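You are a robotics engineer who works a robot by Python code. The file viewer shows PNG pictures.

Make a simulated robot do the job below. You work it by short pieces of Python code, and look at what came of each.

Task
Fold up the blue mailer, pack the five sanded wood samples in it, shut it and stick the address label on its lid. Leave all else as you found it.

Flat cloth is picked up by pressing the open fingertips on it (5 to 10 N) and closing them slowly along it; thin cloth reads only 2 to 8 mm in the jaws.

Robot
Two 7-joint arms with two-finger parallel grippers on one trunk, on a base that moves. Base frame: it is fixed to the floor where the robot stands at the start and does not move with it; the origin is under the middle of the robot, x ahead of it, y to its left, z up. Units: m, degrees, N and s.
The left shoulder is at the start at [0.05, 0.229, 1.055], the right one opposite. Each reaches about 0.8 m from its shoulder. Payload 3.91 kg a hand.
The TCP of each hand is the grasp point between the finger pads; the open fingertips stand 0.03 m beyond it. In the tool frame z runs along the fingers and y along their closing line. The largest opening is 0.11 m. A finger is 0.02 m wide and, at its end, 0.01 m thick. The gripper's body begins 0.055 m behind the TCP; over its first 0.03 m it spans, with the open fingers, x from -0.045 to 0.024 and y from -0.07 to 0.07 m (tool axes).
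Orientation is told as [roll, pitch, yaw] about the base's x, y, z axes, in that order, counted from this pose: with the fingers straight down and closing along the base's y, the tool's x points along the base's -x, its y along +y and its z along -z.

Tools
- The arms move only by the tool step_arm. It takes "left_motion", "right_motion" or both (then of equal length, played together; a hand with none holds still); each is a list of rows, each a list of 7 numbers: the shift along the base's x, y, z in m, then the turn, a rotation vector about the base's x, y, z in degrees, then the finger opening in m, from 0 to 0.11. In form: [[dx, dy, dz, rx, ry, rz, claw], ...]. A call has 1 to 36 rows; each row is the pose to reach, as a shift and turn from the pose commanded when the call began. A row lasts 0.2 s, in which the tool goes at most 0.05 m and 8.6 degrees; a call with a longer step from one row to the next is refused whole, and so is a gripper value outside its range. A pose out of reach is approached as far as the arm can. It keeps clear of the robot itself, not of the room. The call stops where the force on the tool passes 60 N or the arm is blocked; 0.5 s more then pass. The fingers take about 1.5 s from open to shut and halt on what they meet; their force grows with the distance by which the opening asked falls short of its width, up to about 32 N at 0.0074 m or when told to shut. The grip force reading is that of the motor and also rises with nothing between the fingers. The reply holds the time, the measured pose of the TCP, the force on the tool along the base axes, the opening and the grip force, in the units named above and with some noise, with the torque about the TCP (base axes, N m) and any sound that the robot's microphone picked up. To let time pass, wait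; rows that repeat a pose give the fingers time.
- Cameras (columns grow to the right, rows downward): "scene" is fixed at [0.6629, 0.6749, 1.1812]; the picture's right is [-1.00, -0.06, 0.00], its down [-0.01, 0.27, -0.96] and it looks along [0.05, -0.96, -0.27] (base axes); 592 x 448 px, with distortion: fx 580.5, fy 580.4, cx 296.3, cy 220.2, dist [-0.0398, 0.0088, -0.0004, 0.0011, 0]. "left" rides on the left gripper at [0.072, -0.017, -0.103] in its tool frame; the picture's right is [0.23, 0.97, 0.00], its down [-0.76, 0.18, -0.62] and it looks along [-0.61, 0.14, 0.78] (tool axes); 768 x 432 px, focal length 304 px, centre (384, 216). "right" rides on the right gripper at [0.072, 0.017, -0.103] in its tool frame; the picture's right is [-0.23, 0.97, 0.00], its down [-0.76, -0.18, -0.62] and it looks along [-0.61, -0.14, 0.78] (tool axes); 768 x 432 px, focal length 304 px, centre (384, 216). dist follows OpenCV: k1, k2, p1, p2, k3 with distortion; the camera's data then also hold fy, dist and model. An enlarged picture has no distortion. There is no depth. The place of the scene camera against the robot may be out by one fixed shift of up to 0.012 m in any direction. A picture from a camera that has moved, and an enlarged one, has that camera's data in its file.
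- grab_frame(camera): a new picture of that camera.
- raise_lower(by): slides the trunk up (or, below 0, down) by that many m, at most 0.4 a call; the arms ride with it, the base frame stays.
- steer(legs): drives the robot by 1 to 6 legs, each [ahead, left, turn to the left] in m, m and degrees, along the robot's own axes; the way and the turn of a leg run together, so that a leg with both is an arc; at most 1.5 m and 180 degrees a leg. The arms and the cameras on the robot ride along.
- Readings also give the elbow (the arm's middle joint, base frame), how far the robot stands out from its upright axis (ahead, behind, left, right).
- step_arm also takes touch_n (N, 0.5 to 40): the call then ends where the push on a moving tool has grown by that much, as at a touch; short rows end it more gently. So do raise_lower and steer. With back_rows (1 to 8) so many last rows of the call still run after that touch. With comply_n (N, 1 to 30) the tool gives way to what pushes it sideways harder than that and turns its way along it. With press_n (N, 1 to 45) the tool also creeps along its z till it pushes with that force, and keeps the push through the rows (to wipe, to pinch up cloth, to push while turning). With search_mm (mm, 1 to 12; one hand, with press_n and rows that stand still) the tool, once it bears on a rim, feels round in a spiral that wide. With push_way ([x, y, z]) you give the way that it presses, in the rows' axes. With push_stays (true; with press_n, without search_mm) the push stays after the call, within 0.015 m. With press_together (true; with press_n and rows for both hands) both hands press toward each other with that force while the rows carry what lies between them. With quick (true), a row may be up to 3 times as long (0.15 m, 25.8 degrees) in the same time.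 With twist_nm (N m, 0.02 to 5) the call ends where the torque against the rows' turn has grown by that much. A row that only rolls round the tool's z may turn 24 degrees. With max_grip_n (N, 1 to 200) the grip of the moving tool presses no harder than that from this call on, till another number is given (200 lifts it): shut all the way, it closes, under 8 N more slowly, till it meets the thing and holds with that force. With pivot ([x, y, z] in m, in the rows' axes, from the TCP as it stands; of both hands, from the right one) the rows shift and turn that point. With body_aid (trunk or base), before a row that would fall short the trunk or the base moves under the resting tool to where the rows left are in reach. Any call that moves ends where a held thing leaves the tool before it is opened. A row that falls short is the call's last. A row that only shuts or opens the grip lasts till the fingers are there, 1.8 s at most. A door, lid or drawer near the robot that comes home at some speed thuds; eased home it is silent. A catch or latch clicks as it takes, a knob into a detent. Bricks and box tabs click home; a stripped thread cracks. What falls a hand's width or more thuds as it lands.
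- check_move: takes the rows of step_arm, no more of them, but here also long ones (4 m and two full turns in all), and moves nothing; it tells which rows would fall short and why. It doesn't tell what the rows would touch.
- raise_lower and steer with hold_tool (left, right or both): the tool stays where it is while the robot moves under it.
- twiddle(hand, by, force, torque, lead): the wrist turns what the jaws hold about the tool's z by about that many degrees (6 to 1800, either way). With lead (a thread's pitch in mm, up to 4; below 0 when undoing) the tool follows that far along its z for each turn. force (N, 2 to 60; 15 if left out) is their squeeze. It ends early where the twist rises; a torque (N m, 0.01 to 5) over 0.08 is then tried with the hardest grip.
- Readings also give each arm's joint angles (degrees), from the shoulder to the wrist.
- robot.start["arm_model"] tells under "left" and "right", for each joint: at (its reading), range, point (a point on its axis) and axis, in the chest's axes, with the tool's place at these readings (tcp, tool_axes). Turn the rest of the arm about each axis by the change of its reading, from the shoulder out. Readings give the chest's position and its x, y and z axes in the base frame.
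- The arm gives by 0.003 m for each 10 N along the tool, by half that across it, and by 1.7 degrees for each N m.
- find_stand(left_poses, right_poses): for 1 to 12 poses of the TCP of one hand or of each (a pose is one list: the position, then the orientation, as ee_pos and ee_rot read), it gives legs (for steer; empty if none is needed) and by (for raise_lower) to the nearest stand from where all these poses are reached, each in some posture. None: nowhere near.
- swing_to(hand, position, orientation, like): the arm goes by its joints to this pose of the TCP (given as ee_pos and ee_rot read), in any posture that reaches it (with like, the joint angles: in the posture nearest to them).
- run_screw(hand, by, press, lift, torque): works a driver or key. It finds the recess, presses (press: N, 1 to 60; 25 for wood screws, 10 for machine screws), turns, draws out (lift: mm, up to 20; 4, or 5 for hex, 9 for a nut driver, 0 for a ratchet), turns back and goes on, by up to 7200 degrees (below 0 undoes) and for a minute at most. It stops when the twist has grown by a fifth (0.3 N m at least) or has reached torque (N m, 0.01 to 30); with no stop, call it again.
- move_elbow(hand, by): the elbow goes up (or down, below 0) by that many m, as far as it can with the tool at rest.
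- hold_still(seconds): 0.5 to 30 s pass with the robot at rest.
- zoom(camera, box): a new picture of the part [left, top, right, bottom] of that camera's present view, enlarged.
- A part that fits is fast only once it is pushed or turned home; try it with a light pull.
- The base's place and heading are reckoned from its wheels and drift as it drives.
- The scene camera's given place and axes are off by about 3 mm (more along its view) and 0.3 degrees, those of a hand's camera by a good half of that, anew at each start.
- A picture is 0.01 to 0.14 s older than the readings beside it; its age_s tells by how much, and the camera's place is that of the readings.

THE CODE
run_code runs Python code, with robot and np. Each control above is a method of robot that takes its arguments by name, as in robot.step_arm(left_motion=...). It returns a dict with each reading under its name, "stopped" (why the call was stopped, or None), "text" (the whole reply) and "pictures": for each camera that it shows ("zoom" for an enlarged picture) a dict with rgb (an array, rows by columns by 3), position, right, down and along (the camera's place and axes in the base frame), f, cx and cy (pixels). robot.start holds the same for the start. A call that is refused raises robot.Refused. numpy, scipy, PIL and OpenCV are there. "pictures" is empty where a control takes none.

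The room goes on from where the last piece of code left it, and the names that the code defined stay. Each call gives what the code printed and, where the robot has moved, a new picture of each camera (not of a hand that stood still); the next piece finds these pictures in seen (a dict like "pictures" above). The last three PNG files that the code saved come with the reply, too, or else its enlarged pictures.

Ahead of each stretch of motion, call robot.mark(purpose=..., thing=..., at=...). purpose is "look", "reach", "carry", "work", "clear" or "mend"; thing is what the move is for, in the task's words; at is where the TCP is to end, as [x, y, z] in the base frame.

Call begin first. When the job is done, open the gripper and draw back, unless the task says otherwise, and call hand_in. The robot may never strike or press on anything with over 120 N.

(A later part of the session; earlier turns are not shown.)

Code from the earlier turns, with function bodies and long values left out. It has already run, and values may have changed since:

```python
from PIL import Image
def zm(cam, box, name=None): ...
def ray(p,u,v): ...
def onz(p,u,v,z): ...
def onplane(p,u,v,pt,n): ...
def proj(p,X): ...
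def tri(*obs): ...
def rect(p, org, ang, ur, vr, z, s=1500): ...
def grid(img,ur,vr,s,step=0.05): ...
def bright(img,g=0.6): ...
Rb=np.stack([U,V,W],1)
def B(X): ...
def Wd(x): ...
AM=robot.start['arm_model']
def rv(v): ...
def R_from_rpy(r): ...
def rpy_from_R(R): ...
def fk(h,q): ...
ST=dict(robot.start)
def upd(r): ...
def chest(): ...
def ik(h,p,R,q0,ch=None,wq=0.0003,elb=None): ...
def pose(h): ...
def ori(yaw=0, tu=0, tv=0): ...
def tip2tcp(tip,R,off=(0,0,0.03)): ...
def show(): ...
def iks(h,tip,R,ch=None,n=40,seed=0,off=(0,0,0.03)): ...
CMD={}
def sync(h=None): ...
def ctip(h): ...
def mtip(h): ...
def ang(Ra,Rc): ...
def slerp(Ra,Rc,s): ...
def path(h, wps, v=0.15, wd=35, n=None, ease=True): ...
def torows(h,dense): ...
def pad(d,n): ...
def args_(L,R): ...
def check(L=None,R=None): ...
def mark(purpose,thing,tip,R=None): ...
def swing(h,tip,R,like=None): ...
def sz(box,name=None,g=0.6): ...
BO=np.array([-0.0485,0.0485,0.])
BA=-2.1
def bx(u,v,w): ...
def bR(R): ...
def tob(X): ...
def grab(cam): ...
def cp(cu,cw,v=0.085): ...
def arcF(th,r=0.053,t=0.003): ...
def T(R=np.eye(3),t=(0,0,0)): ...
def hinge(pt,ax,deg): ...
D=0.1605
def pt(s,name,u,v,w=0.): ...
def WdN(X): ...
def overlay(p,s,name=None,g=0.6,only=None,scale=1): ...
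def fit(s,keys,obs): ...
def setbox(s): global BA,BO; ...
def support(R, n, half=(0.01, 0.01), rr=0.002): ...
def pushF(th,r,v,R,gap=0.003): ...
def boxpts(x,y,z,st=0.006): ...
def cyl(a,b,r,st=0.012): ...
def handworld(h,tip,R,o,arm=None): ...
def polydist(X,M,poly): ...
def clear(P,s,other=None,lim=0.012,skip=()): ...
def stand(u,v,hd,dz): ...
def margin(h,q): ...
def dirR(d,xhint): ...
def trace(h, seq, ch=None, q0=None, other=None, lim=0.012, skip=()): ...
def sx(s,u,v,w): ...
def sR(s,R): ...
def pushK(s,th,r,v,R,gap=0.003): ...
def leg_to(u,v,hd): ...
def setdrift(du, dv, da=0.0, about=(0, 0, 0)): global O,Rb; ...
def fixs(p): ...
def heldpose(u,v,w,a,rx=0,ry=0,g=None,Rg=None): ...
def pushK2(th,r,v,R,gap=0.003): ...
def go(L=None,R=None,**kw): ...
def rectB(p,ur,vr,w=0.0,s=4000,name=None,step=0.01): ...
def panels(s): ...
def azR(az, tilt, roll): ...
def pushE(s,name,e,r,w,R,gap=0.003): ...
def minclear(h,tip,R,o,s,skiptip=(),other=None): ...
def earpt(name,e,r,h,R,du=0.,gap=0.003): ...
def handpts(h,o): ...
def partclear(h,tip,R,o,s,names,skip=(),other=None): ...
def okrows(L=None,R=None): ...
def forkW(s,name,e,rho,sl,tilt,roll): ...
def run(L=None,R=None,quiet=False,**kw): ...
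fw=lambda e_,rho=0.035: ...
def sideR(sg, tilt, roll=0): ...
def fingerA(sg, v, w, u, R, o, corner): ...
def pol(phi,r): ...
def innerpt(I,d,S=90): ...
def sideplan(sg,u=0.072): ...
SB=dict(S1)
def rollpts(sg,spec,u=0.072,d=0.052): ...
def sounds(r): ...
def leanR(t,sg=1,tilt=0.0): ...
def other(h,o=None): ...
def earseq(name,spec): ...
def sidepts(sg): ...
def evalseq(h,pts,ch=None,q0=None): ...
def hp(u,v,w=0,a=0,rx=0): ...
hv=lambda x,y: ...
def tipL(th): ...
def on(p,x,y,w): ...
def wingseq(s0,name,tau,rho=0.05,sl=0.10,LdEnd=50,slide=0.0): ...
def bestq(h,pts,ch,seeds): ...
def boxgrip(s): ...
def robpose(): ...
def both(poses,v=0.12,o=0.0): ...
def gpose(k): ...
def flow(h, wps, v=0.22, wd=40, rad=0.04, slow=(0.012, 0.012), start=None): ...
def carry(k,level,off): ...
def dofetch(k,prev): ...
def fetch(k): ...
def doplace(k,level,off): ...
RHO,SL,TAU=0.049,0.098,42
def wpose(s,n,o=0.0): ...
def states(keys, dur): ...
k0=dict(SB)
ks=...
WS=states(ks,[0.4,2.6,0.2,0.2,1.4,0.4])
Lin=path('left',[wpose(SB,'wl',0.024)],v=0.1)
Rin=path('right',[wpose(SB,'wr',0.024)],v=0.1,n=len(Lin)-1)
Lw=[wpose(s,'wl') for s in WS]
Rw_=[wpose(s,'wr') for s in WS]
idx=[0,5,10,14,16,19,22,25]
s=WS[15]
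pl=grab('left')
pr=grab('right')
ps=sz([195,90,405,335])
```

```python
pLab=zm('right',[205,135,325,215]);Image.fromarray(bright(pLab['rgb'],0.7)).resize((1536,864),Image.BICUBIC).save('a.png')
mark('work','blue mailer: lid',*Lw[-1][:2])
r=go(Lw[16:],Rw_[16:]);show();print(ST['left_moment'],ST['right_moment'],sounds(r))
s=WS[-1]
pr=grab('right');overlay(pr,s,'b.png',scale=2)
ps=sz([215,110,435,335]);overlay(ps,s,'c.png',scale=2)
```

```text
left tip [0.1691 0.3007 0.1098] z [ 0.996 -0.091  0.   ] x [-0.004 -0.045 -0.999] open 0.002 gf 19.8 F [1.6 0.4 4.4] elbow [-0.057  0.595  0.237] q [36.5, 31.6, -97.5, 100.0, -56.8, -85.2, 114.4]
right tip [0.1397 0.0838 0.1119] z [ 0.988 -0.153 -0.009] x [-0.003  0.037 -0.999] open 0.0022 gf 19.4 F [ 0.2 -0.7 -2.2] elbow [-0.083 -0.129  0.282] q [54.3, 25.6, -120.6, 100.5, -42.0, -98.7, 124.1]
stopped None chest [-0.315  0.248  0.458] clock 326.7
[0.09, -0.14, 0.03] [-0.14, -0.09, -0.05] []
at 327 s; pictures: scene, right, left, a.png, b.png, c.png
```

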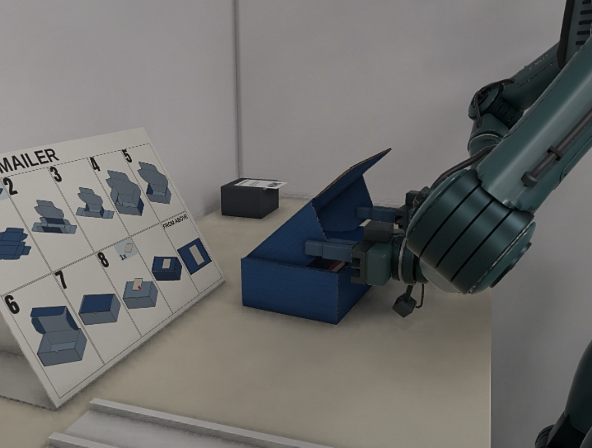

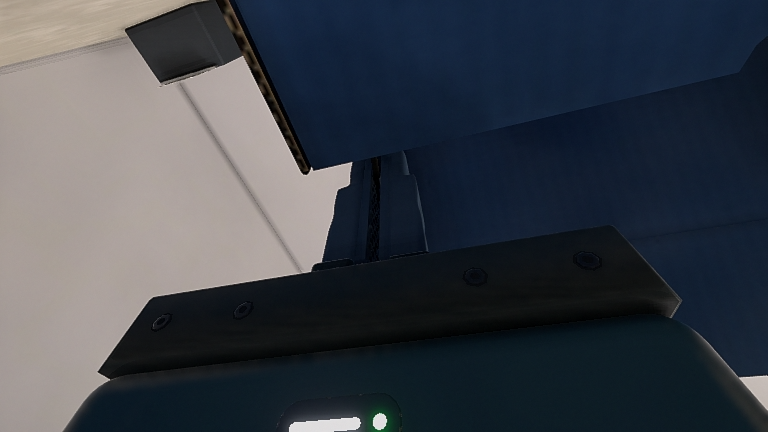

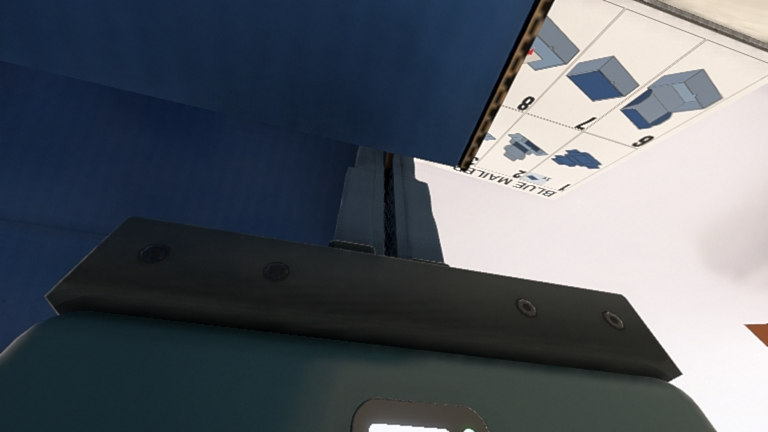

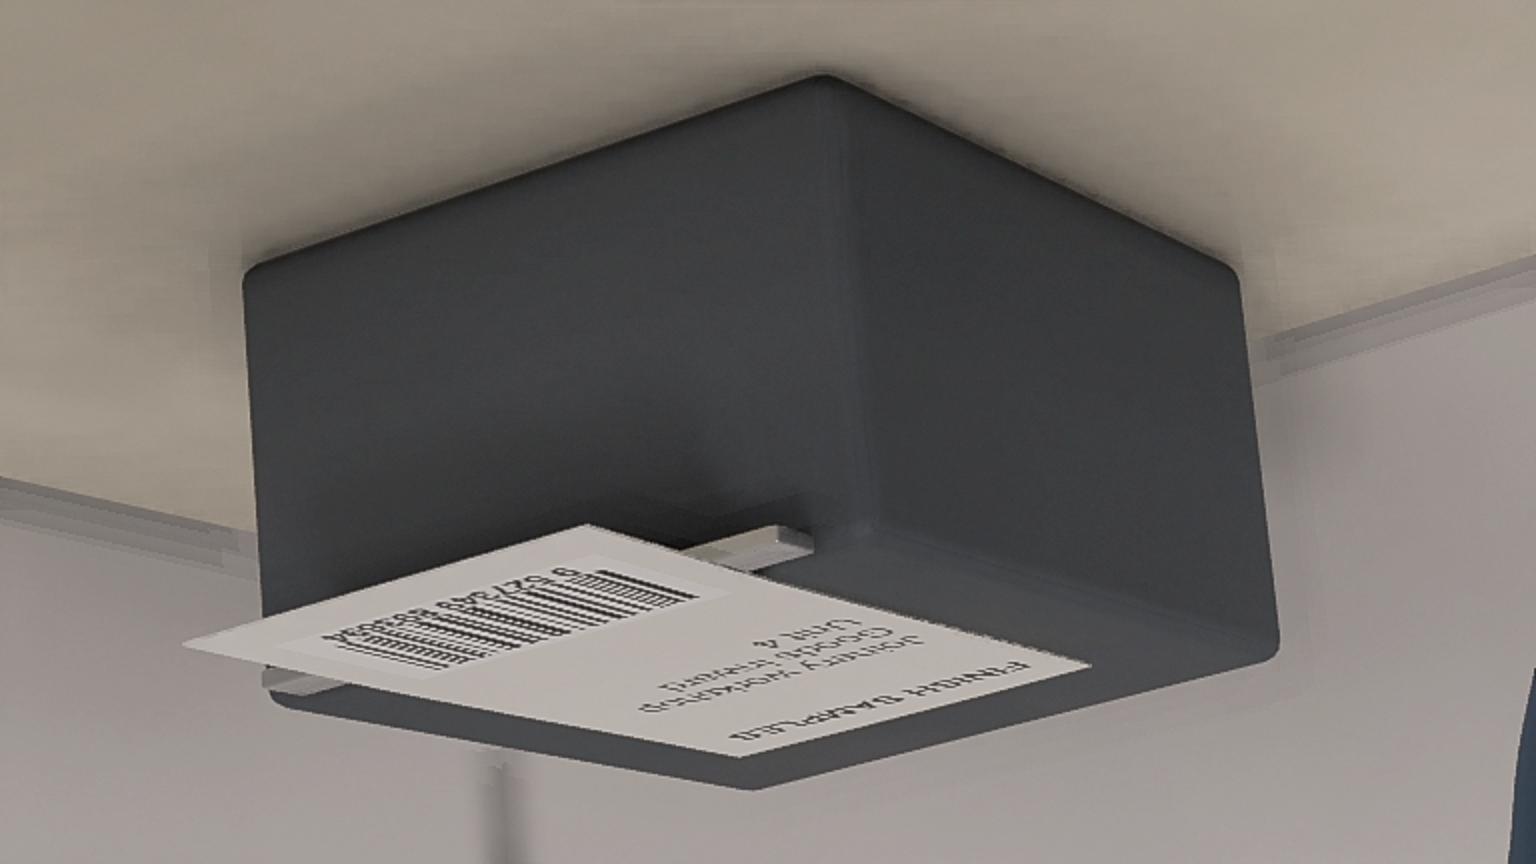

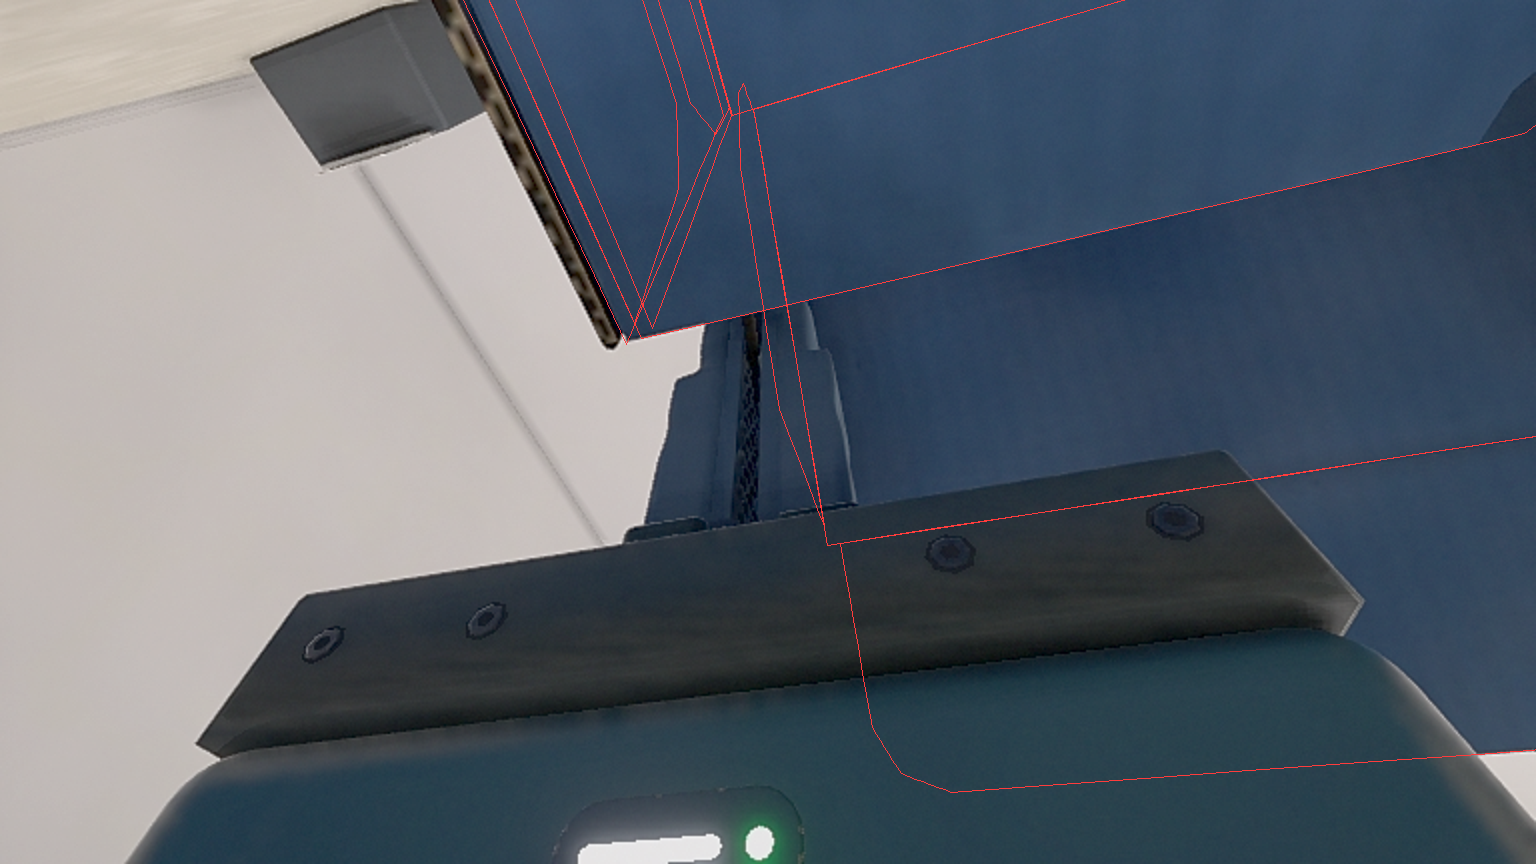

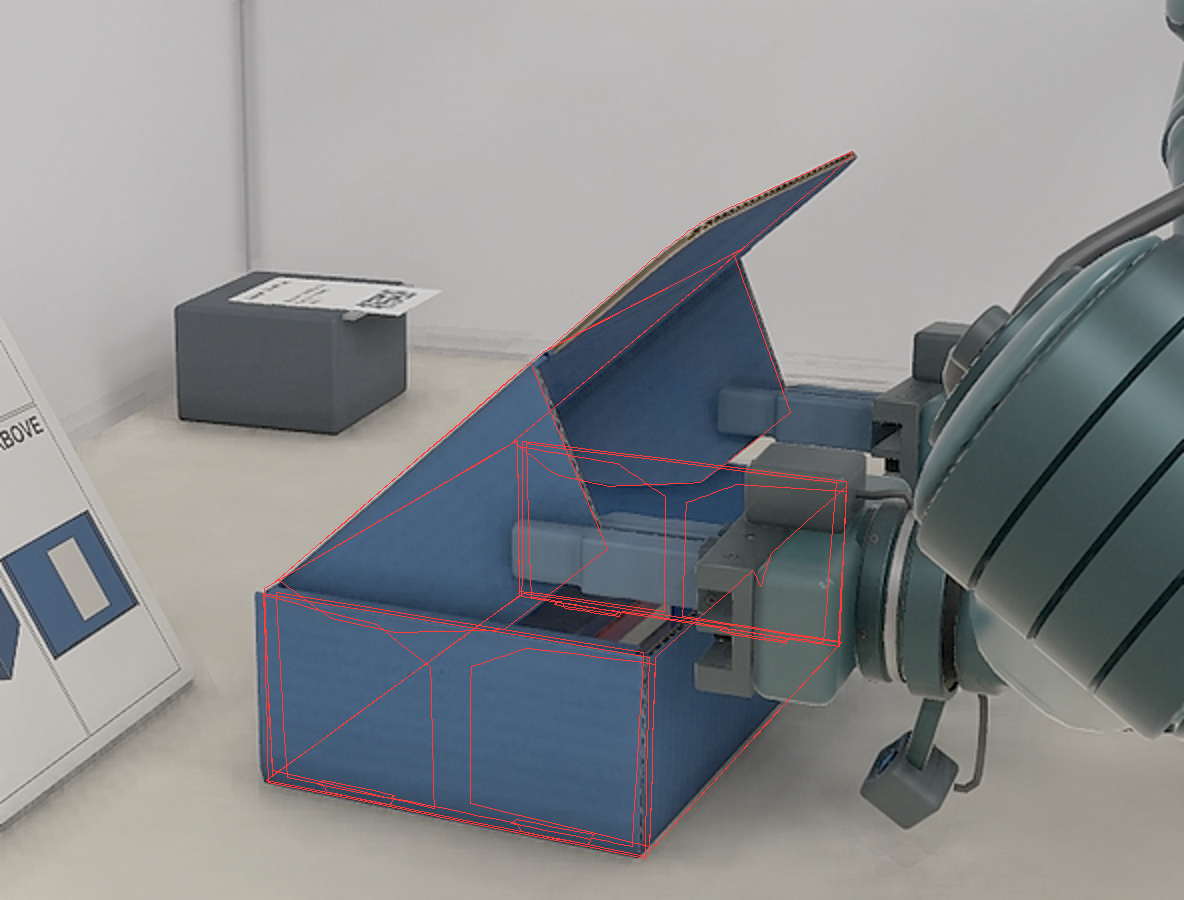

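```python
SB.update(WS[-1]);SB.update(u=SB['u']+0.001,K=88.5,Ld=49,F=90);setbox(SB)
def lidC(th,K=None):
    K=SB['K'] if K is None else K
    H=np.array([D+0.0785*np.cos(np.radians(K)),-0.0015+0.0785*np.sin(np.radians(K))]);a=np.radians(th);return H+0.154*np.array([-np.cos(a),np.sin(a)])
def jigR(lean,tilt): return bR(rv([0,-lean,0])@rv([tilt,0,0])@ori(90))
def PB(th,t,a):
    x=np.radians(th-t);return lidC(th)+a*np.array([-np.cos(x),np.sin(x)])+0.0015*np.array([np.sin(x),np.cos(x)])
def PA(th,b,gap=0.):
    x=np.radians(th);return lidC(th)+b*np.array([np.cos(x),-np.sin(x)])+(0.0015+gap)*np.array([np.sin(x),np.cos(x)])
def jig1(th,t,o,tilt,a=0.048):
    R=jigR(0,tilt);k=np.clip((th-t)/12,0,1);p=PB(th,t,a+0.009*k)+[0.009*k+o/2,0]
    return bx(p[0],0,p[1]+0.009*np.sin(np.radians(tilt))),R,o
def jig2(th,t,a,b,tilt,gap=0.):
    A_,B_=PA(th,b,gap),PB(th,t,a);m=(A_+B_)/2;d=A_-B_;lean=np.degrees(np.arctan2(d[1],d[0]));R=jigR(lean,tilt)
    k=0.009*np.sin(np.radians(tilt));return bx(m[0]-k*np.sin(np.radians(lean)),0,m[1]+k*np.cos(np.radians(lean))),R,float(np.linalg.norm(d))
othL=other('left');R0=CMD['right'][1];t0=ctip('right')
for tilt in (0,20):
    J=jig1(42.5,-6,0.076,tilt);Rj=J[1]
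    wps=[(t0-0.045*R0[:,2],R0,0.016),(bx(0.012,-0.175,0.15),slerp(R0,Rj,0.25),0.03),(bx(0.04,-0.175,0.235),slerp(R0,Rj,0.7),0.06),(bx(0.055,-0.09,0.258),slerp(R0,Rj,0.97),0.076),(J[0]+[0,0,0.008],Rj,0.076)]
    F=flow('right',wps,v=0.18,wd=40,rad=0.03,start=(t0,R0,0.016));print(tilt,len(F),okrows(None,F))
    q=trace('right',[(str(i),*e,SB) for i,e in enumerate(F) if i%2==1],other=othL,lim=0.015)
    q=trace('right',[('t%d'%t,*jig1(42.5,t,0.076,tilt),dict(SB,Tk=t)) for t in (0,30,60,88)]+[('th%d'%th,*jig2(th,107,0.046,0.052,tilt),dict(SB,Tk=107,Ld=91.5-th)) for th in (38,28,21)],q0=q,other=othL,lim=0.012)
```

```text
0 21 OK
1 q [  52   26 -122  104  -44 -103  123] m12  elb [-0.09 -0.13  0.27] tip-wr:6 cam-table:13
3 q [  62   38 -129  120  -41  -93  115] m17  elb [-0.1  -0.19  0.33] 
5 q [  78   50 -136  130  -34  -75  106] m11  elb [-0.12 -0.24  0.4 ] 
7 q [  98   56 -143  135  -17  -56   93] m4  elb [-0.14 -0.25  0.47] 
9 q [ 116   55 -146  134   13  -40   69] m1  elb [-0.15 -0.25  0.52] 
11 q [ 127   49 -146  128   55  -32   33] m1  elb [-0.14 -0.23  0.57] 
13 q [ 125   42 -135  119   91  -42   -2] m11  elb [-0.11 -0.21  0.58] 
15 q [ 120   30 -126  105  108  -57  -19] m20  elb [-0.07 -0.15  0.59] 
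17 q [ 115   15 -122   91  115  -66  -25] m25  elb [-0.02 -0.08  0.57] 
19 q [ 112    8 -120   84  116  -67  -25] m26  elb [-0.01 -0.04  0.56] tip-Tk:9
t0 q [ 110    6 -121   83  116  -66  -24] m26  elb [-0.   -0.04  0.56] tip-Tk:0
t30 q [ 109    6 -123   87  113  -62  -20] m24  elb [-0.   -0.04  0.55] tip-Tk:0
t60 q [ 106    5 -124   86  111  -60  -20] m22  elb [ 0.   -0.03  0.53] tip-Ld:6 tip-Tk:0
t88 q [ 103    4 -125   82  111  -59  -22] m21  elb [ 0.01 -0.03  0.52] tip-Ld:0 tip-Tk:0
th38 q [ 106    2 -130   91   96  -50   -5] m16  elb [ 0.01 -0.02  0.53] tip-Ld:0 tip-Tk:0 fing-Tk:11
th28 q [ 105    0 -134   98   75  -48   17] m13  elb [ 0.01 -0.01  0.53] tip-Ld:0 tip-Tk:0 fing-Tk:11
th21 q [ 103   -2 -135  102   60  -52   30] m11  elb [0.01 0.   0.51] tip-F:7 tip-Ld:0 tip-Tk:0 fing-Tk:12
20 20 OK
1 q [  52   26 -122  104  -44 -103  123] m12  elb [-0.09 -0.13  0.27] tip-wr:6 cam-table:13
3 q [  63   39 -130  119  -44  -92  118] m16  elb [-0.1  -0.19  0.33] 
5 q [  79   52 -139  129  -42  -71  112] m8  elb [-0.13 -0.24  0.4 ] 
7 q [  99   60 -146  133  -30  -46  101] m1  elb [-0.16 -0.27  0.47] 
9 q [ 115   63 -146  131    6  -24   69] m1  elb [-0.19 -0.27  0.5 ] 
11 q [ 125   57 -146  125   72  -19    8] m1  elb [-0.17 -0.26  0.55] 
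13 q [ 118   49 -130  115  105  -36  -24] m17  elb [-0.13 -0.23  0.55] 
15 q [ 114   35 -121  101  118  -50  -35] m25  elb [-0.07 -0.18  0.55] 
17 q [ 110   24 -119   95  119  -51  -33] m27  elb [-0.03 -0.13  0.55] tip-Tk:11
19 q [ 109   20 -119   91  120  -51  -32] m28  elb [-0.02 -0.11  0.55] tip-Tk:8
t0 q [ 108   19 -120   92  119  -49  -31] m27  elb [-0.02 -0.11  0.54] tip-Tk:0 fing-Tk:10
t30 q [ 107   19 -122   95  116  -45  -28] m24  elb [-0.02 -0.11  0.53] tip-Tk:0
t60 q [ 104   18 -124   94  114  -42  -28] m23  elb [-0.01 -0.1   0.52] tip-Ld:6 tip-Tk:0
t88 q [ 101   17 -124   90  114  -42  -31] m23  elb [-0.01 -0.1   0.5 ] tip-Ld:0 tip-Tk:0
th38 q [ 104   16 -130   99   91  -31  -11] m17  elb [-0.01 -0.09  0.52] tip-Ld:0 tip-Tk:0 fing-Tk:10
th28 q [  96   20 -125  106   56  -38   12] m22  elb [-0.01 -0.11  0.48] tip-Ld:0 tip-Tk:0 fing-Ld:12 fing-Tk:10
th21 q [  89   22 -123  109   38  -44   21] m24  elb [-0.01 -0.12  0.44] tip-F:7 tip-Ld:0 tip-Tk:0 fing-Ld:12 fing-Tk:11
at 327 s; pictures: scene
```

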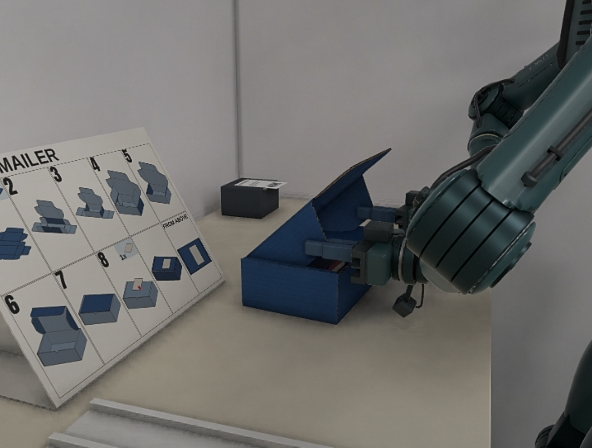

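```python
TI=10;J=jig1(42.5,-6,0.076,TI);Rj=J[1]
wps=[(t0-0.047*R0[:,2],R0,0.016),(bx(0.02,-0.185,0.125),slerp(R0,Rj,0.12),0.025),(bx(0.085,-0.20,0.19),slerp(R0,Rj,0.6),0.055),(bx(0.075,-0.11,0.25),slerp(R0,Rj,0.95),0.076),(J[0]+[0,0,0.008],Rj,0.076)]
F=flow('right',wps,v=0.19,wd=40,rad=0.03,start=(t0,R0,0.016));print(len(F),okrows(None,F))
q=trace('right',[(str(i),*e,SB) for i,e in enumerate(F)],other=othL,lim=0.015)
```

```text
21 OK
0 q [  54   25 -121  101  -43 -100  124] m14  elb [-0.08 -0.13  0.28] tip-wr:6 fing-wr:7 cam-table:12
1 q [  52   26 -122  104  -44 -103  123] m12  elb [-0.09 -0.13  0.27] tip-wr:6 cam-table:13
2 q [  55   31 -126  110  -45 -101  122] m13  elb [-0.1  -0.16  0.29] tip-wr:12
3 q [  61   40 -130  116  -46  -93  121] m16  elb [-0.11 -0.2   0.33] 
4 q [  69   47 -134  121  -44  -82  119] m13  elb [-0.12 -0.22  0.36] 
5 q [  77   52 -137  124  -41  -71  115] m10  elb [-0.13 -0.24  0.4 ] 
6 q [  86   55 -140  125  -36  -60  110] m7  elb [-0.14 -0.25  0.43] 
7 q [  95   57 -143  126  -29  -49  105] m3  elb [-0.14 -0.26  0.46] 
8 q [ 104   57 -146  125  -19  -37   96] m1  elb [-0.15 -0.26  0.48] 
9 q [ 110   57 -146  123   -3  -27   81] m1  elb [-0.15 -0.26  0.5 ] 
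10 q [ 115   55 -146  120   22  -20   57] m1  elb [-0.15 -0.25  0.52] 
11 q [ 119   51 -146  117   54  -18   27] m1  elb [-0.14 -0.24  0.54] 
12 q [ 122   46 -144  114   83  -21    0] m2  elb [-0.12 -0.22  0.56] 
13 q [ 120   43 -138  110   98  -31  -15] m9  elb [-0.11 -0.21  0.56] 
14 q [ 119   39 -132  106  107  -40  -24] m14  elb [-0.09 -0.2   0.57] 
15 q [ 118   34 -128  101  114  -49  -31] m18  elb [-0.07 -0.17  0.57] 
16 q [ 116   26 -125   96  118  -55  -33] m21  elb [-0.05 -0.14  0.57] 
17 q [ 115   21 -124   93  119  -55  -31] m22  elb [-0.03 -0.11  0.57] 
18 q [ 114   16 -123   90  120  -56  -30] m23  elb [-0.02 -0.09  0.57] tip-Tk:13
19 q [ 113   13 -123   89  121  -57  -29] m24  elb [-0.02 -0.07  0.57] tip-Tk:10
20 q [ 113   12 -122   87  121  -57  -29] m24  elb [-0.01 -0.07  0.57] tip-Tk:8
at 327 s; pictures: scene
```

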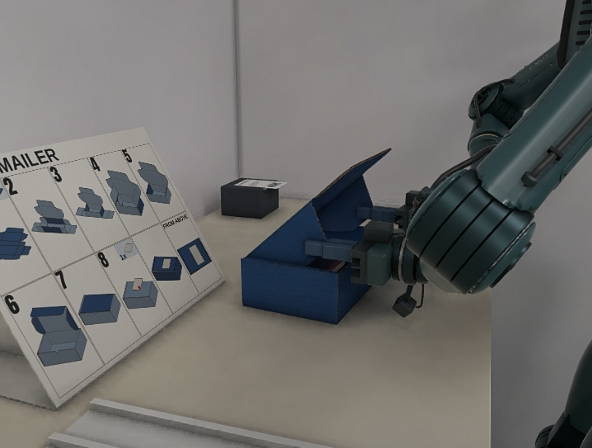

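```python
mark('reach','blue mailer: tuck flap',J[0],Rj)
r=go([(ctip('left'),CMD['left'][1],0.0)],[(t0,R0,0.016)]+F,max_grip_n=200);show()
pr=grab('right');overlay(pr,dict(SB,wr=88),'b.png',scale=2)
ps=sz([215,90,455,335]);overlay(ps,dict(SB,wr=88),'c.png',scale=2)
```

```text
left tip [0.1688 0.2993 0.1082] z [ 0.996 -0.09   0.012] x [ 0.008 -0.041 -0.999] open 0.0023 gf 31.9 F [ 1.7 -0.2  4.4] elbow [-0.063  0.594  0.234] q [36.2, 31.4, -97.7, 99.3, -57.8, -85.4, 114.7]
right tip [0.1575 0.193  0.2358] z [ 0.023  0.172 -0.985] x [-0.122 -0.977 -0.174] open 0.0762 gf 0.2 F [ 0.4 -0.2  0.6] elbow [-0.011 -0.07   0.559] q [111.2, 12.6, -120.1, 87.4, 118.7, -58.5, -27.8]
stopped None chest [-0.317  0.248  0.458] clock 332.1
at 332 s; pictures: scene, right, left, b.png, c.png
```

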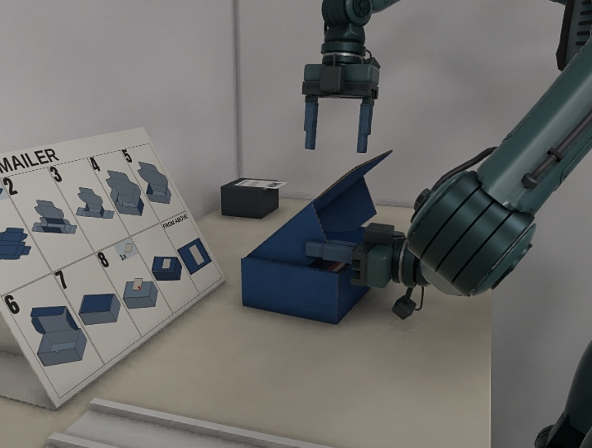

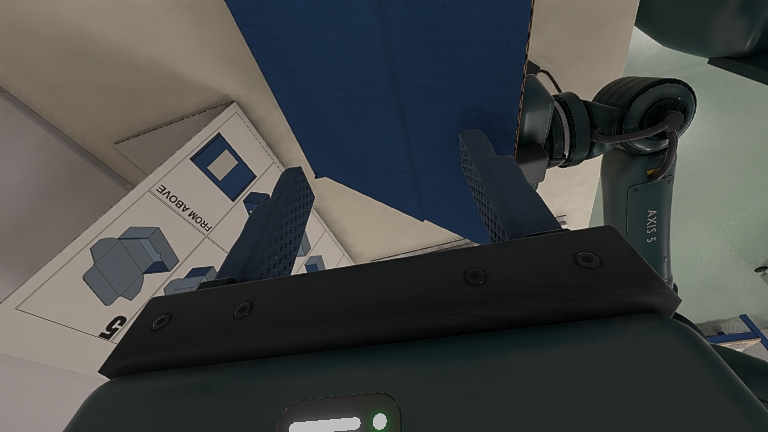

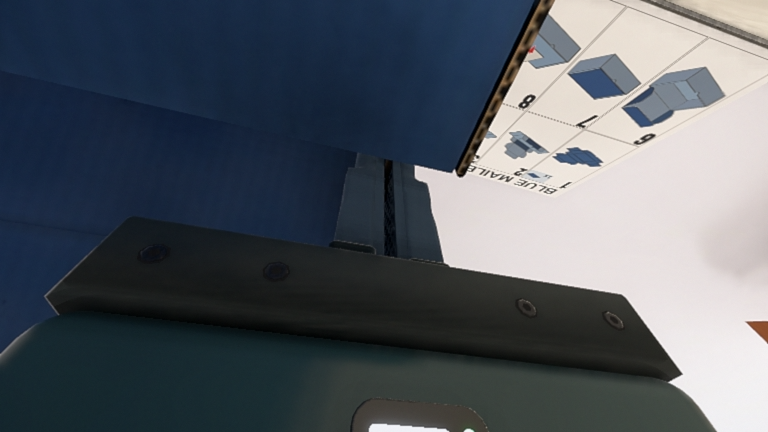

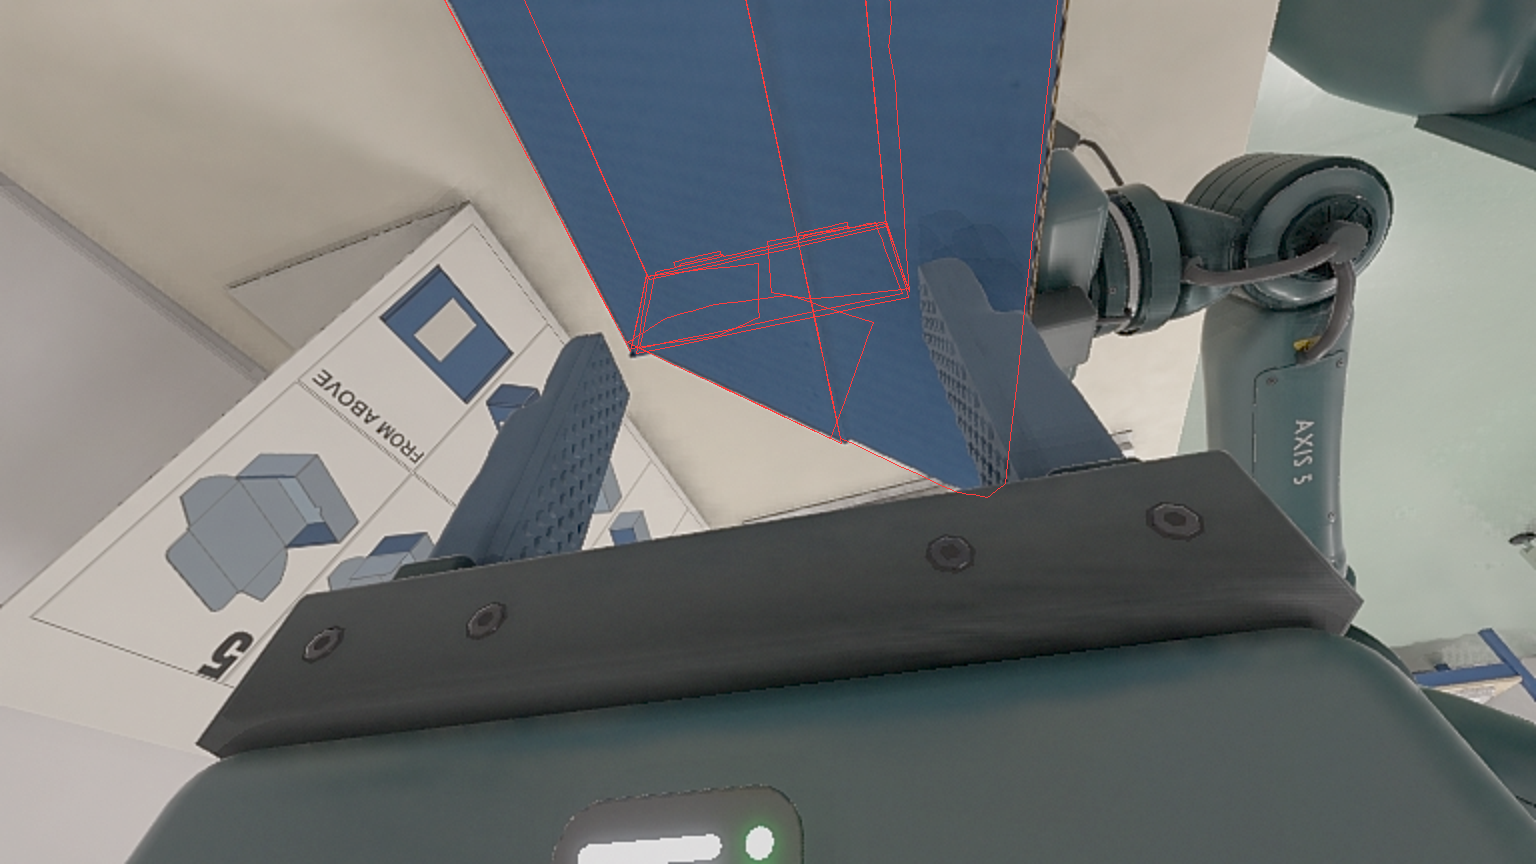

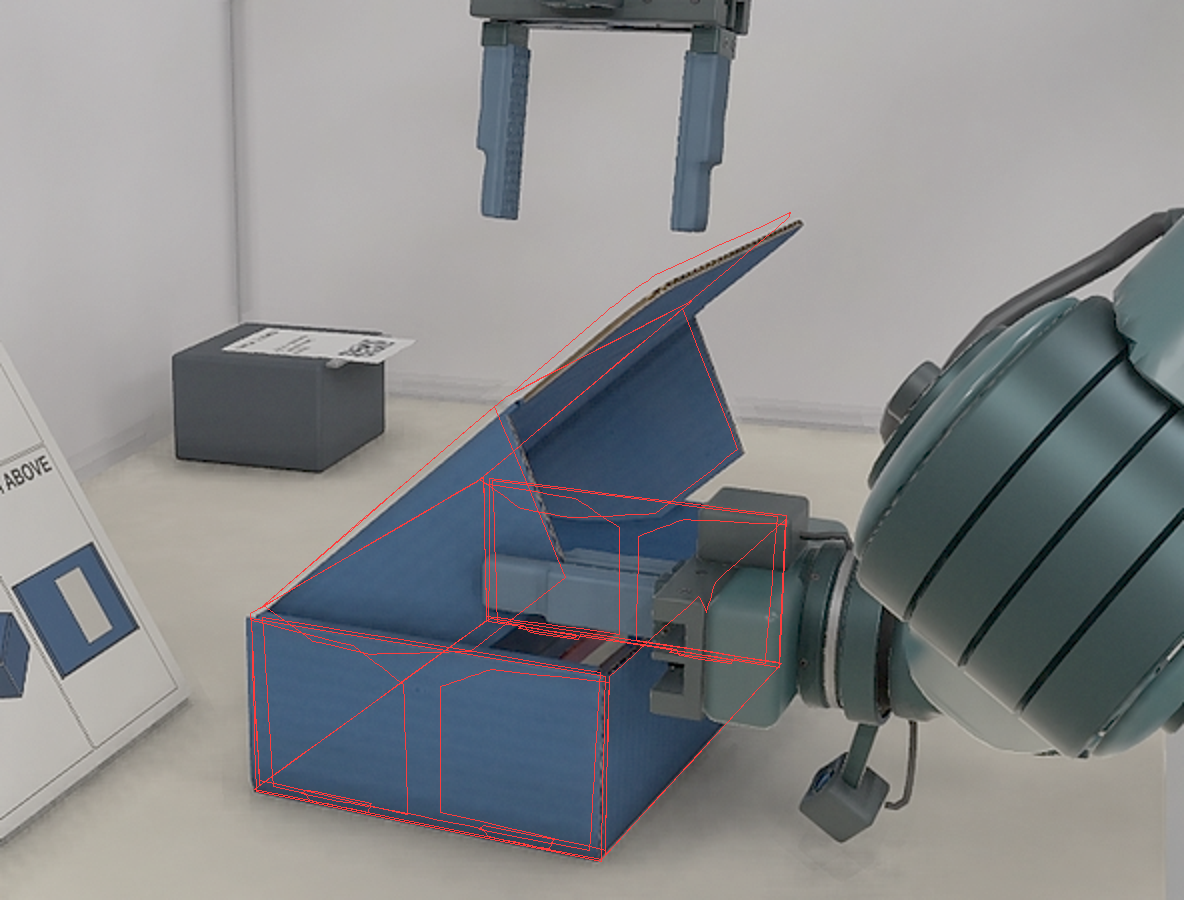

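```python
SB.update(K=90,Ld=48.8,wr=88);setbox(SB);TH=41.0
Rr=[jig1(TH,t,0.075,TI) for t in np.r_[-3,np.linspace(4,80,11),85,88]]
print([(x[0]-bx(0,0,0)).round(3).tolist() for x in Rr])
mark('work','blue mailer: tuck flap',*Rr[-1][:2])
r=go(None,Rr);show();print(ST['left_moment'],ST['right_moment'])
s=dict(SB,Tk=88)
pr=grab('right');overlay(pr,s,'b.png',scale=2)
ps=sz([230,150,410,335]);overlay(ps,s,'c.png',scale=2)
```

```text
[[0.05, -0.006, 0.22], [0.046, -0.006, 0.215], [0.042, -0.005, 0.209], [0.038, -0.005, 0.202], [0.036, -0.004, 0.195], [0.034, -0.004, 0.187], [0.034, -0.004, 0.18], [0.034, -0.004, 0.174], [0.035, -0.004, 0.168], [0.037, -0.005, 0.162], [0.04, -0.005, 0.156], [0.043, -0.005, 0.151], [0.046, -0.006, 0.147], [0.048, -0.006, 0.146]]
left tip [0.1691 0.3013 0.1069] z [ 0.996 -0.094  0.005] x [ 0.001 -0.044 -0.999] open 0.0023 gf 32.1 F [-0.4 -0.  -1.4] elbow [-0.063  0.594  0.234] q [36.1, 31.3, -97.7, 99.1, -57.4, -85.2, 114.9]
right tip [0.1452 0.1937 0.1473] z [ 0.02   0.176 -0.984] x [-0.123 -0.976 -0.177] open 0.075 gf 1.3 F [-2.1 -0.4  5.4] elbow [ 0.002 -0.062  0.515] q [102.6, 10.7, -124.9, 87.7, 111.0, -49.5, -24.2]
stopped None chest [-0.316  0.248  0.459] clock 335.8
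[0.02, -0.13, -0.03] [-0.01, 0.07, -0.01]
at 336 s; pictures: scene, right, left, b.png, c.png
```

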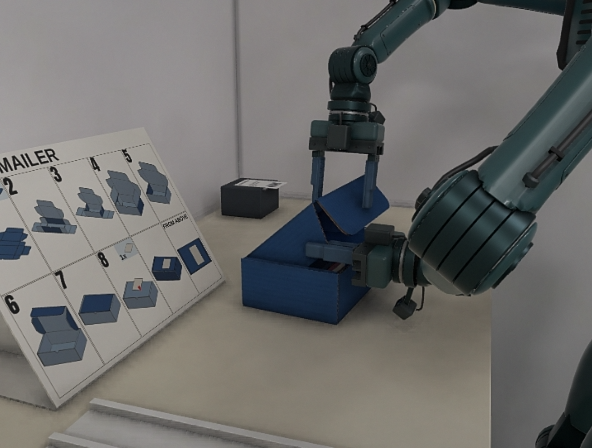

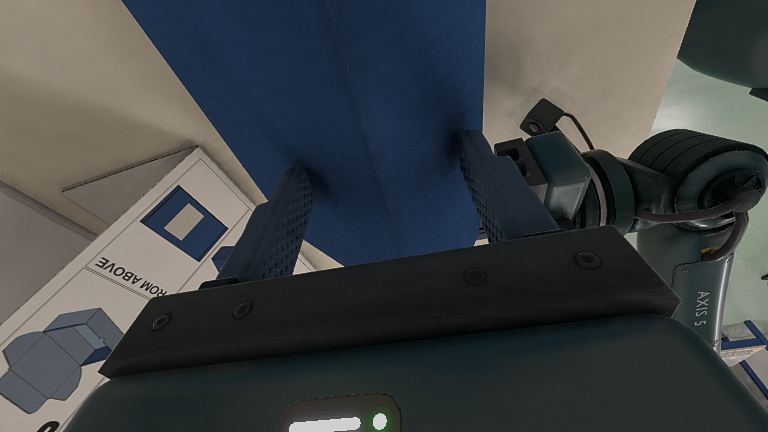

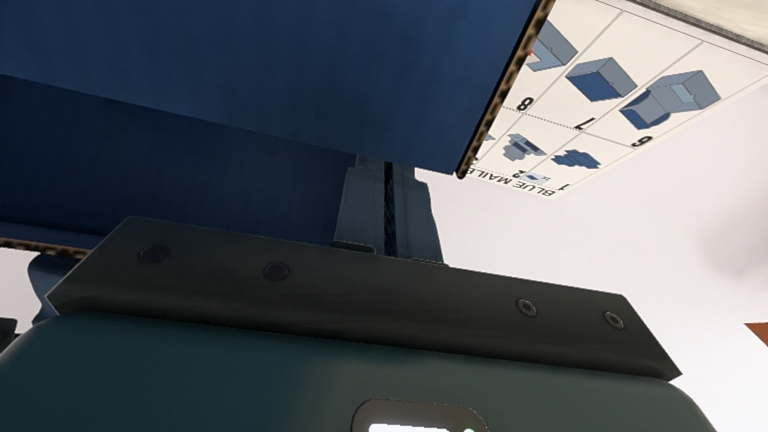

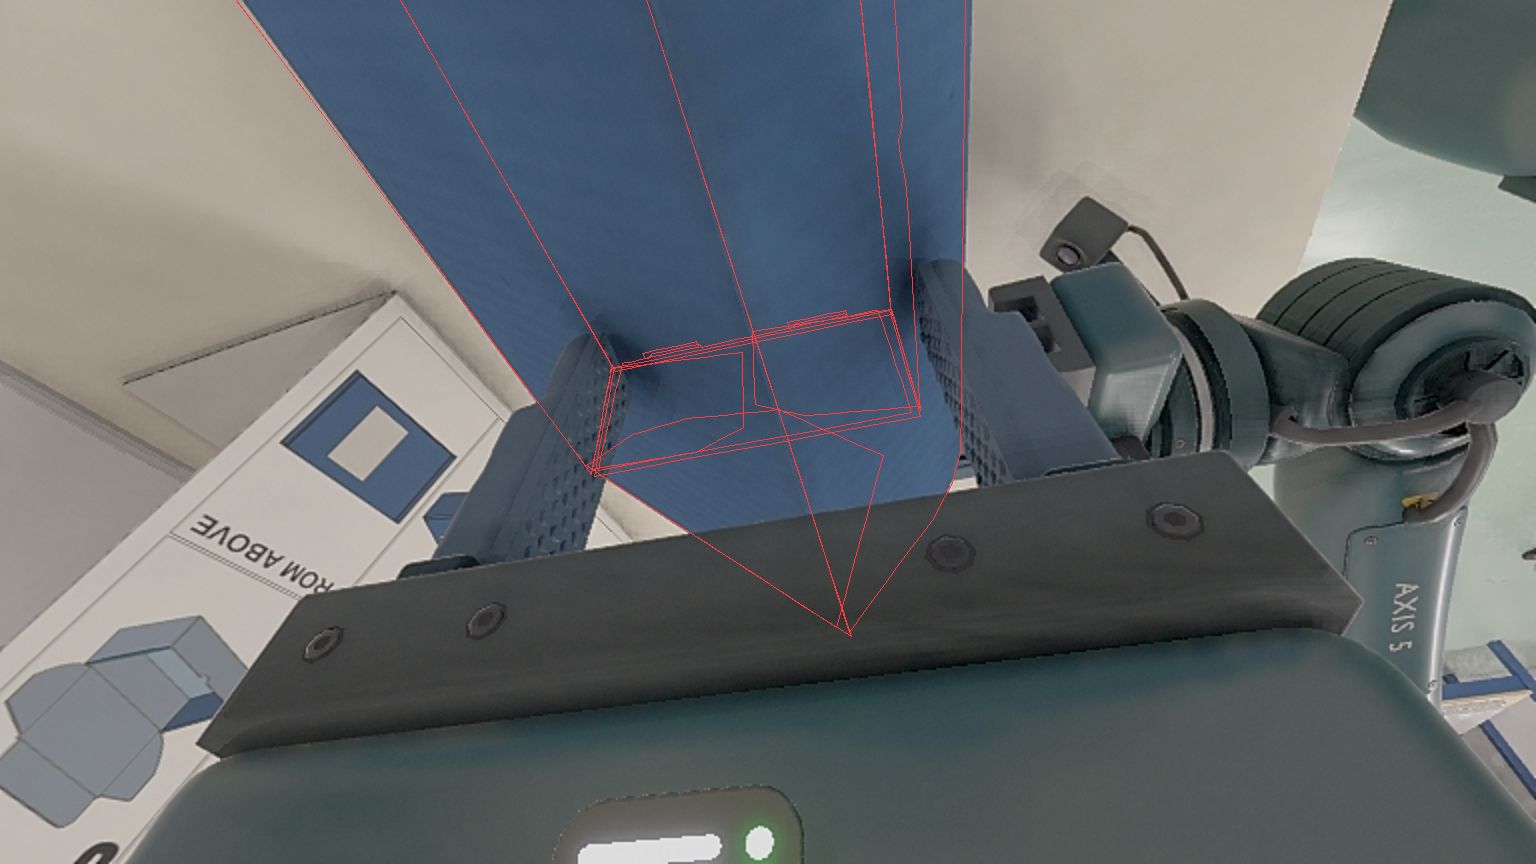

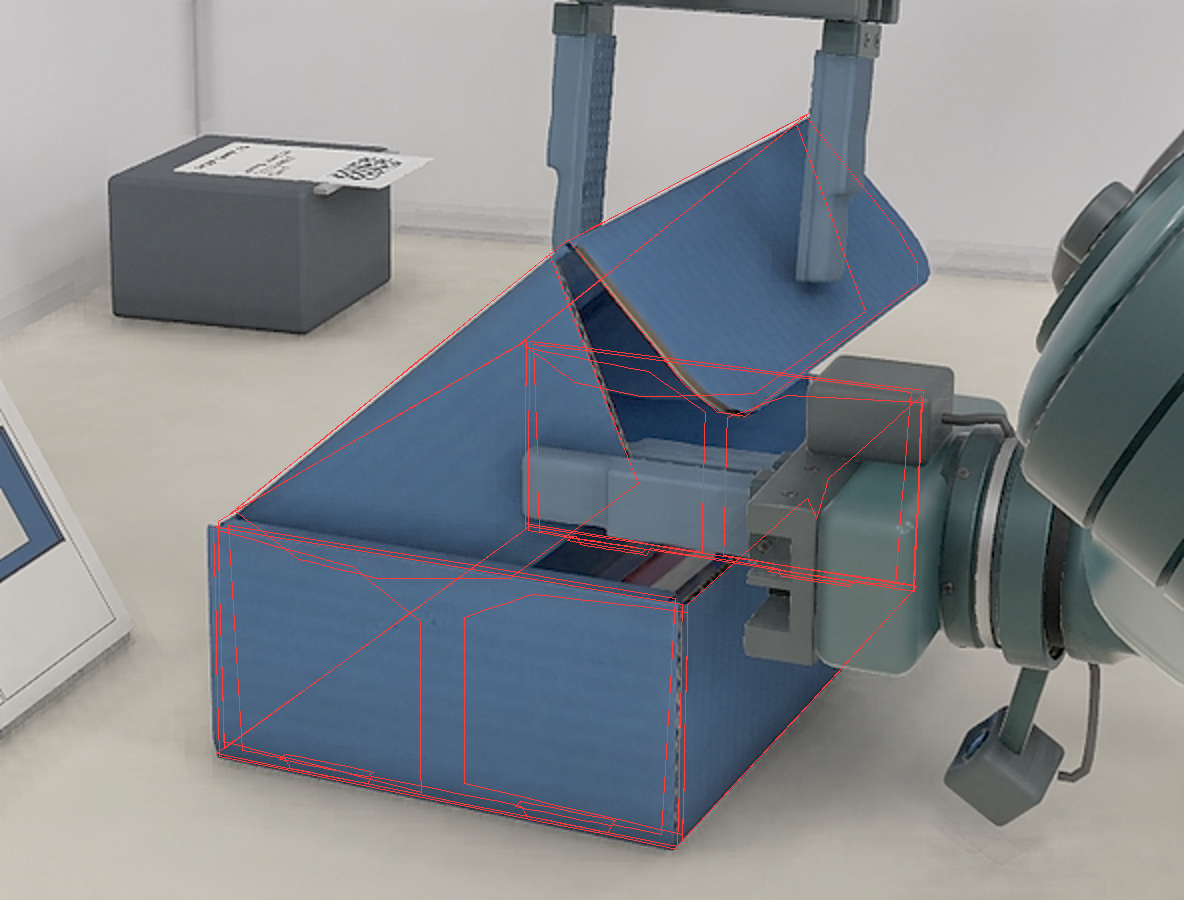

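```python
pzs=sz([210,165,300,225])
LC={}
for k,a_,b_ in [('nl',(587,524),(435,184)),('nr',(183,644),(511,142)),('fr',(740,757),(240,122)),('fl',(1092,665),(159,160))]:
    X,e=tri((pLab,*hv(*a_)),(pzs,*b_));LC[k]=B(X);print(k,B(X).round(4),e,'onplane',on(pLab,*hv(*a_),0.069).round(4))
print(np.linalg.norm(LC['nl']-LC['nr']),np.linalg.norm(LC['nl']-LC['fl']),np.linalg.norm(LC['nr']-LC['fr']))
print('disp',[on(pLab,*hv(*c),-0.003).round(4) for c in [(825,70),(243,272),(1238,268)]])
def labR(yaw,pitch,cam):
    d=rv([0,0,yaw])@np.array([np.cos(np.radians(pitch)),0,-np.sin(np.radians(pitch))]);return dirR(d,rv([0,0,yaw])@np.array([0,cam,0.]))
def multi(h,tip,R,ch,n=14):
    rs=np.random.RandomState(0);rg=np.array(AM[h]['range']);out=[]
    for i in range(n):
        q,e_,er,P=ik(h,Wd(tip2tcp(tip,R)),Rb@R,rs.uniform(rg[:,0]+25,rg[:,1]-25),ch,wq=0.0001)
        if e_<0.001 and er<0.5: out.append((margin(h,q),q,B(P)))
    return sorted(out,key=lambda x:-x[0])
for st in [(-0.315,0.25,-7,0.21),(-0.315,0.2,0,0.1),(-0.315,0.2,5,0.05),(-0.33,0.22,8,0.05)]:
    ch=stand(*st);print(st)
    for nm,tip,R in [('pick',np.array([0.42,-0.25,0.068]),labR(-2,6,1)),('put',bx(0.05,0,0.095),labR(BA,13,1))]:
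        o=multi('right',tip,R,ch,8);print('  ',nm,[('m%d'%m,q.round(0).astype(int).tolist(),P[3].round(2).tolist()) for m,q,P in o[:2]])
```

```text
nl [ 0.408  -0.2148  0.0714] [0.0009, 0.0009] onplane [ 0.4155 -0.2219  0.069 ]
nr [ 0.4037 -0.2886  0.0727] [0.0007, 0.0007] onplane [ 0.4137 -0.3004  0.069 ]
fr [ 0.5194 -0.2929  0.0729] [0.0013, 0.0013] onplane [ 0.5356 -0.3075  0.069 ]
fl [ 0.5198 -0.2154  0.0734] [0.0015, 0.0015] onplane [ 0.5376 -0.2285  0.069 ]
0.07393580625291954 0.11185330809715587 0.11583715103324624
disp [array([ 0.4443, -0.1962, -0.003 ]), array([ 0.4421, -0.316 , -0.003 ]), array([ 0.5547, -0.1997, -0.003 ])]
(-0.315, 0.25, -7, 0.21)
   pick []
   put [('m26', [35, 15, -94, 95, 137, 85, 9], [-0.13, -0.07, 0.21]), ('m11', [-13, -12, -32, 95, -83, -32, 160], [-0.34, 0.1, 0.17])]
(-0.315, 0.2, 0, 0.1)
   pick [('m44', [36, 25, -4, 47, 109, -13, 3], [-0.08, -0.16, 0.14]), ('m44', [44, 40, -48, 47, -118, -11, -92], [-0.08, -0.22, 0.19])]
   put [('m17', [-1, -5, -48, 110, -66, -64, 146], [-0.26, 0.01, 0.05]), ('m13', [43, 13, -89, 110, 145, 102, -3], [-0.06, -0.08, 0.13])]
(-0.315, 0.2, 5, 0.05)
   pick [('m45', [66, 59, -95, 63, 119, 24, 65], [-0.06, -0.27, 0.23]), ('m41', [31, 19, 24, 63, 60, -27, 33], [-0.07, -0.12, 0.06])]
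   put [('m16', [26, 11, -67, 119, -47, -97, 155], [-0.1, -0.05, 0.03]), ('m16', [-1, -6, -46, 119, -64, -70, 137], [-0.24, 0.03, -0.0])]
(-0.33, 0.22, 8, 0.05)
   pick [('m55', [50, 60, -67, 58, -79, -16, -109], [-0.08, -0.24, 0.2]), ('m55', [60, 61, -85, 58, 106, 20, 75], [-0.07, -0.24, 0.22])]
   put [('m18', [22, 16, -61, 123, -47, -94, 154], [-0.12, -0.05, 0.03]), ('m14', [-5, -8, -37, 123, -62, -63, 132], [-0.27, 0.05, -0.0])]
at 336 s; pictures: 533_zoom.png
```

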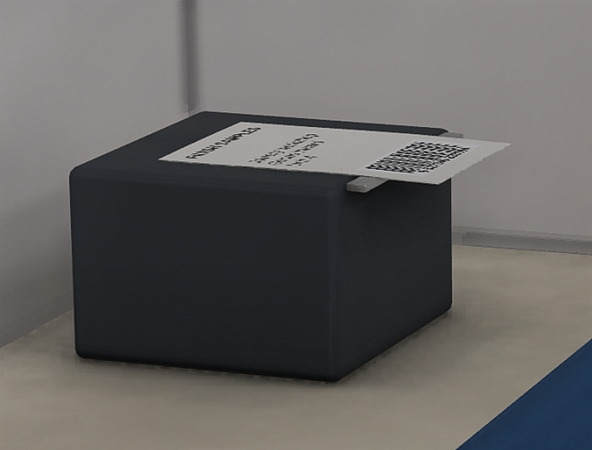

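```python
tL,RL=ctip('left').copy(),CMD['left'][1].copy();RP=leanR(25)
FL=flow('left',[(tL-0.047*RL[:,2],RL,0.014),(bx(0.012,0.19,0.12),slerp(RL,RP,0.1),0.014),(bx(0.07,0.25,0.17),RP,0.0)],v=0.16,rad=0.025,start=(tL,RL,0.014))
Ll=[(tL,RL,0.014)]+FL
for i,e in enumerate(Ll): print(i,(rv([0,0,-BA])@(e[0]-BO)).round(3),clear(handworld('left',*e),dict(SB,Tk=88),other('right') if i==0 else None,0.012,('wl',)))
A_,B_=0.048,0.052
P2=[(41,90),(40.5,94),(40,98),(39,102),(38,105),(36,107),(34,107.5),(32,108),(30.5,108)]
RJ=[jig2(th,t,A_,B_,TI) for th,t in P2]
print([( (rv([0,0,-BA])@(x[0]-BO)).round(4).tolist(),round(x[2],4),round(ang(x[1],CMD['right'][1]),1)) for x in RJ])
hold=(ctip('right'),CMD['right'][1],CMD['right'][2])
print(okrows(Ll,[hold]*6+RJ))
```

```text
0 [0.056 0.11  0.109] ['fing-Tk:7', 'brk-Tk:5']
1 [0.047 0.11  0.109] ['fing-Tk:7']
2 [0.026 0.109 0.109] ['tip-Tk:10', 'fing-Tk:7']
3 [0.01  0.131 0.112] []
4 [0.011 0.162 0.116] []
5 [0.016 0.189 0.123] []
6 [0.024 0.202 0.13 ] []
7 [0.032 0.21  0.137] []
8 [0.04  0.219 0.144] []
9 [0.048 0.227 0.151] []
10 [0.056 0.235 0.158] []
11 [0.062 0.242 0.163] []
12 [0.067 0.247 0.167] []
13 [0.07 0.25 0.17] []
[([0.048, 0.0, 0.1455], 0.0729, np.float64(1.8)), ([0.0487, -0.0, 0.1434], 0.0705, np.float64(4.1)), ([0.0494, 0.0, 0.1414], 0.0679, np.float64(6.5)), ([0.0497, 0.0, 0.1386], 0.0653, np.float64(9.3)), ([0.0497, 0.0, 0.1361], 0.0633, np.float64(11.6)), ([0.0485, -0.0, 0.1319], 0.062, np.float64(14.5)), ([0.0468, -0.0, 0.1279], 0.0616, np.float64(16.7)), ([0.0453, -0.0, 0.1238], 0.0613, np.float64(19.0)), ([0.0441, -0.0, 0.1208], 0.0613, np.float64(20.5))]
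OK
at 336 s; pictures: scene
```

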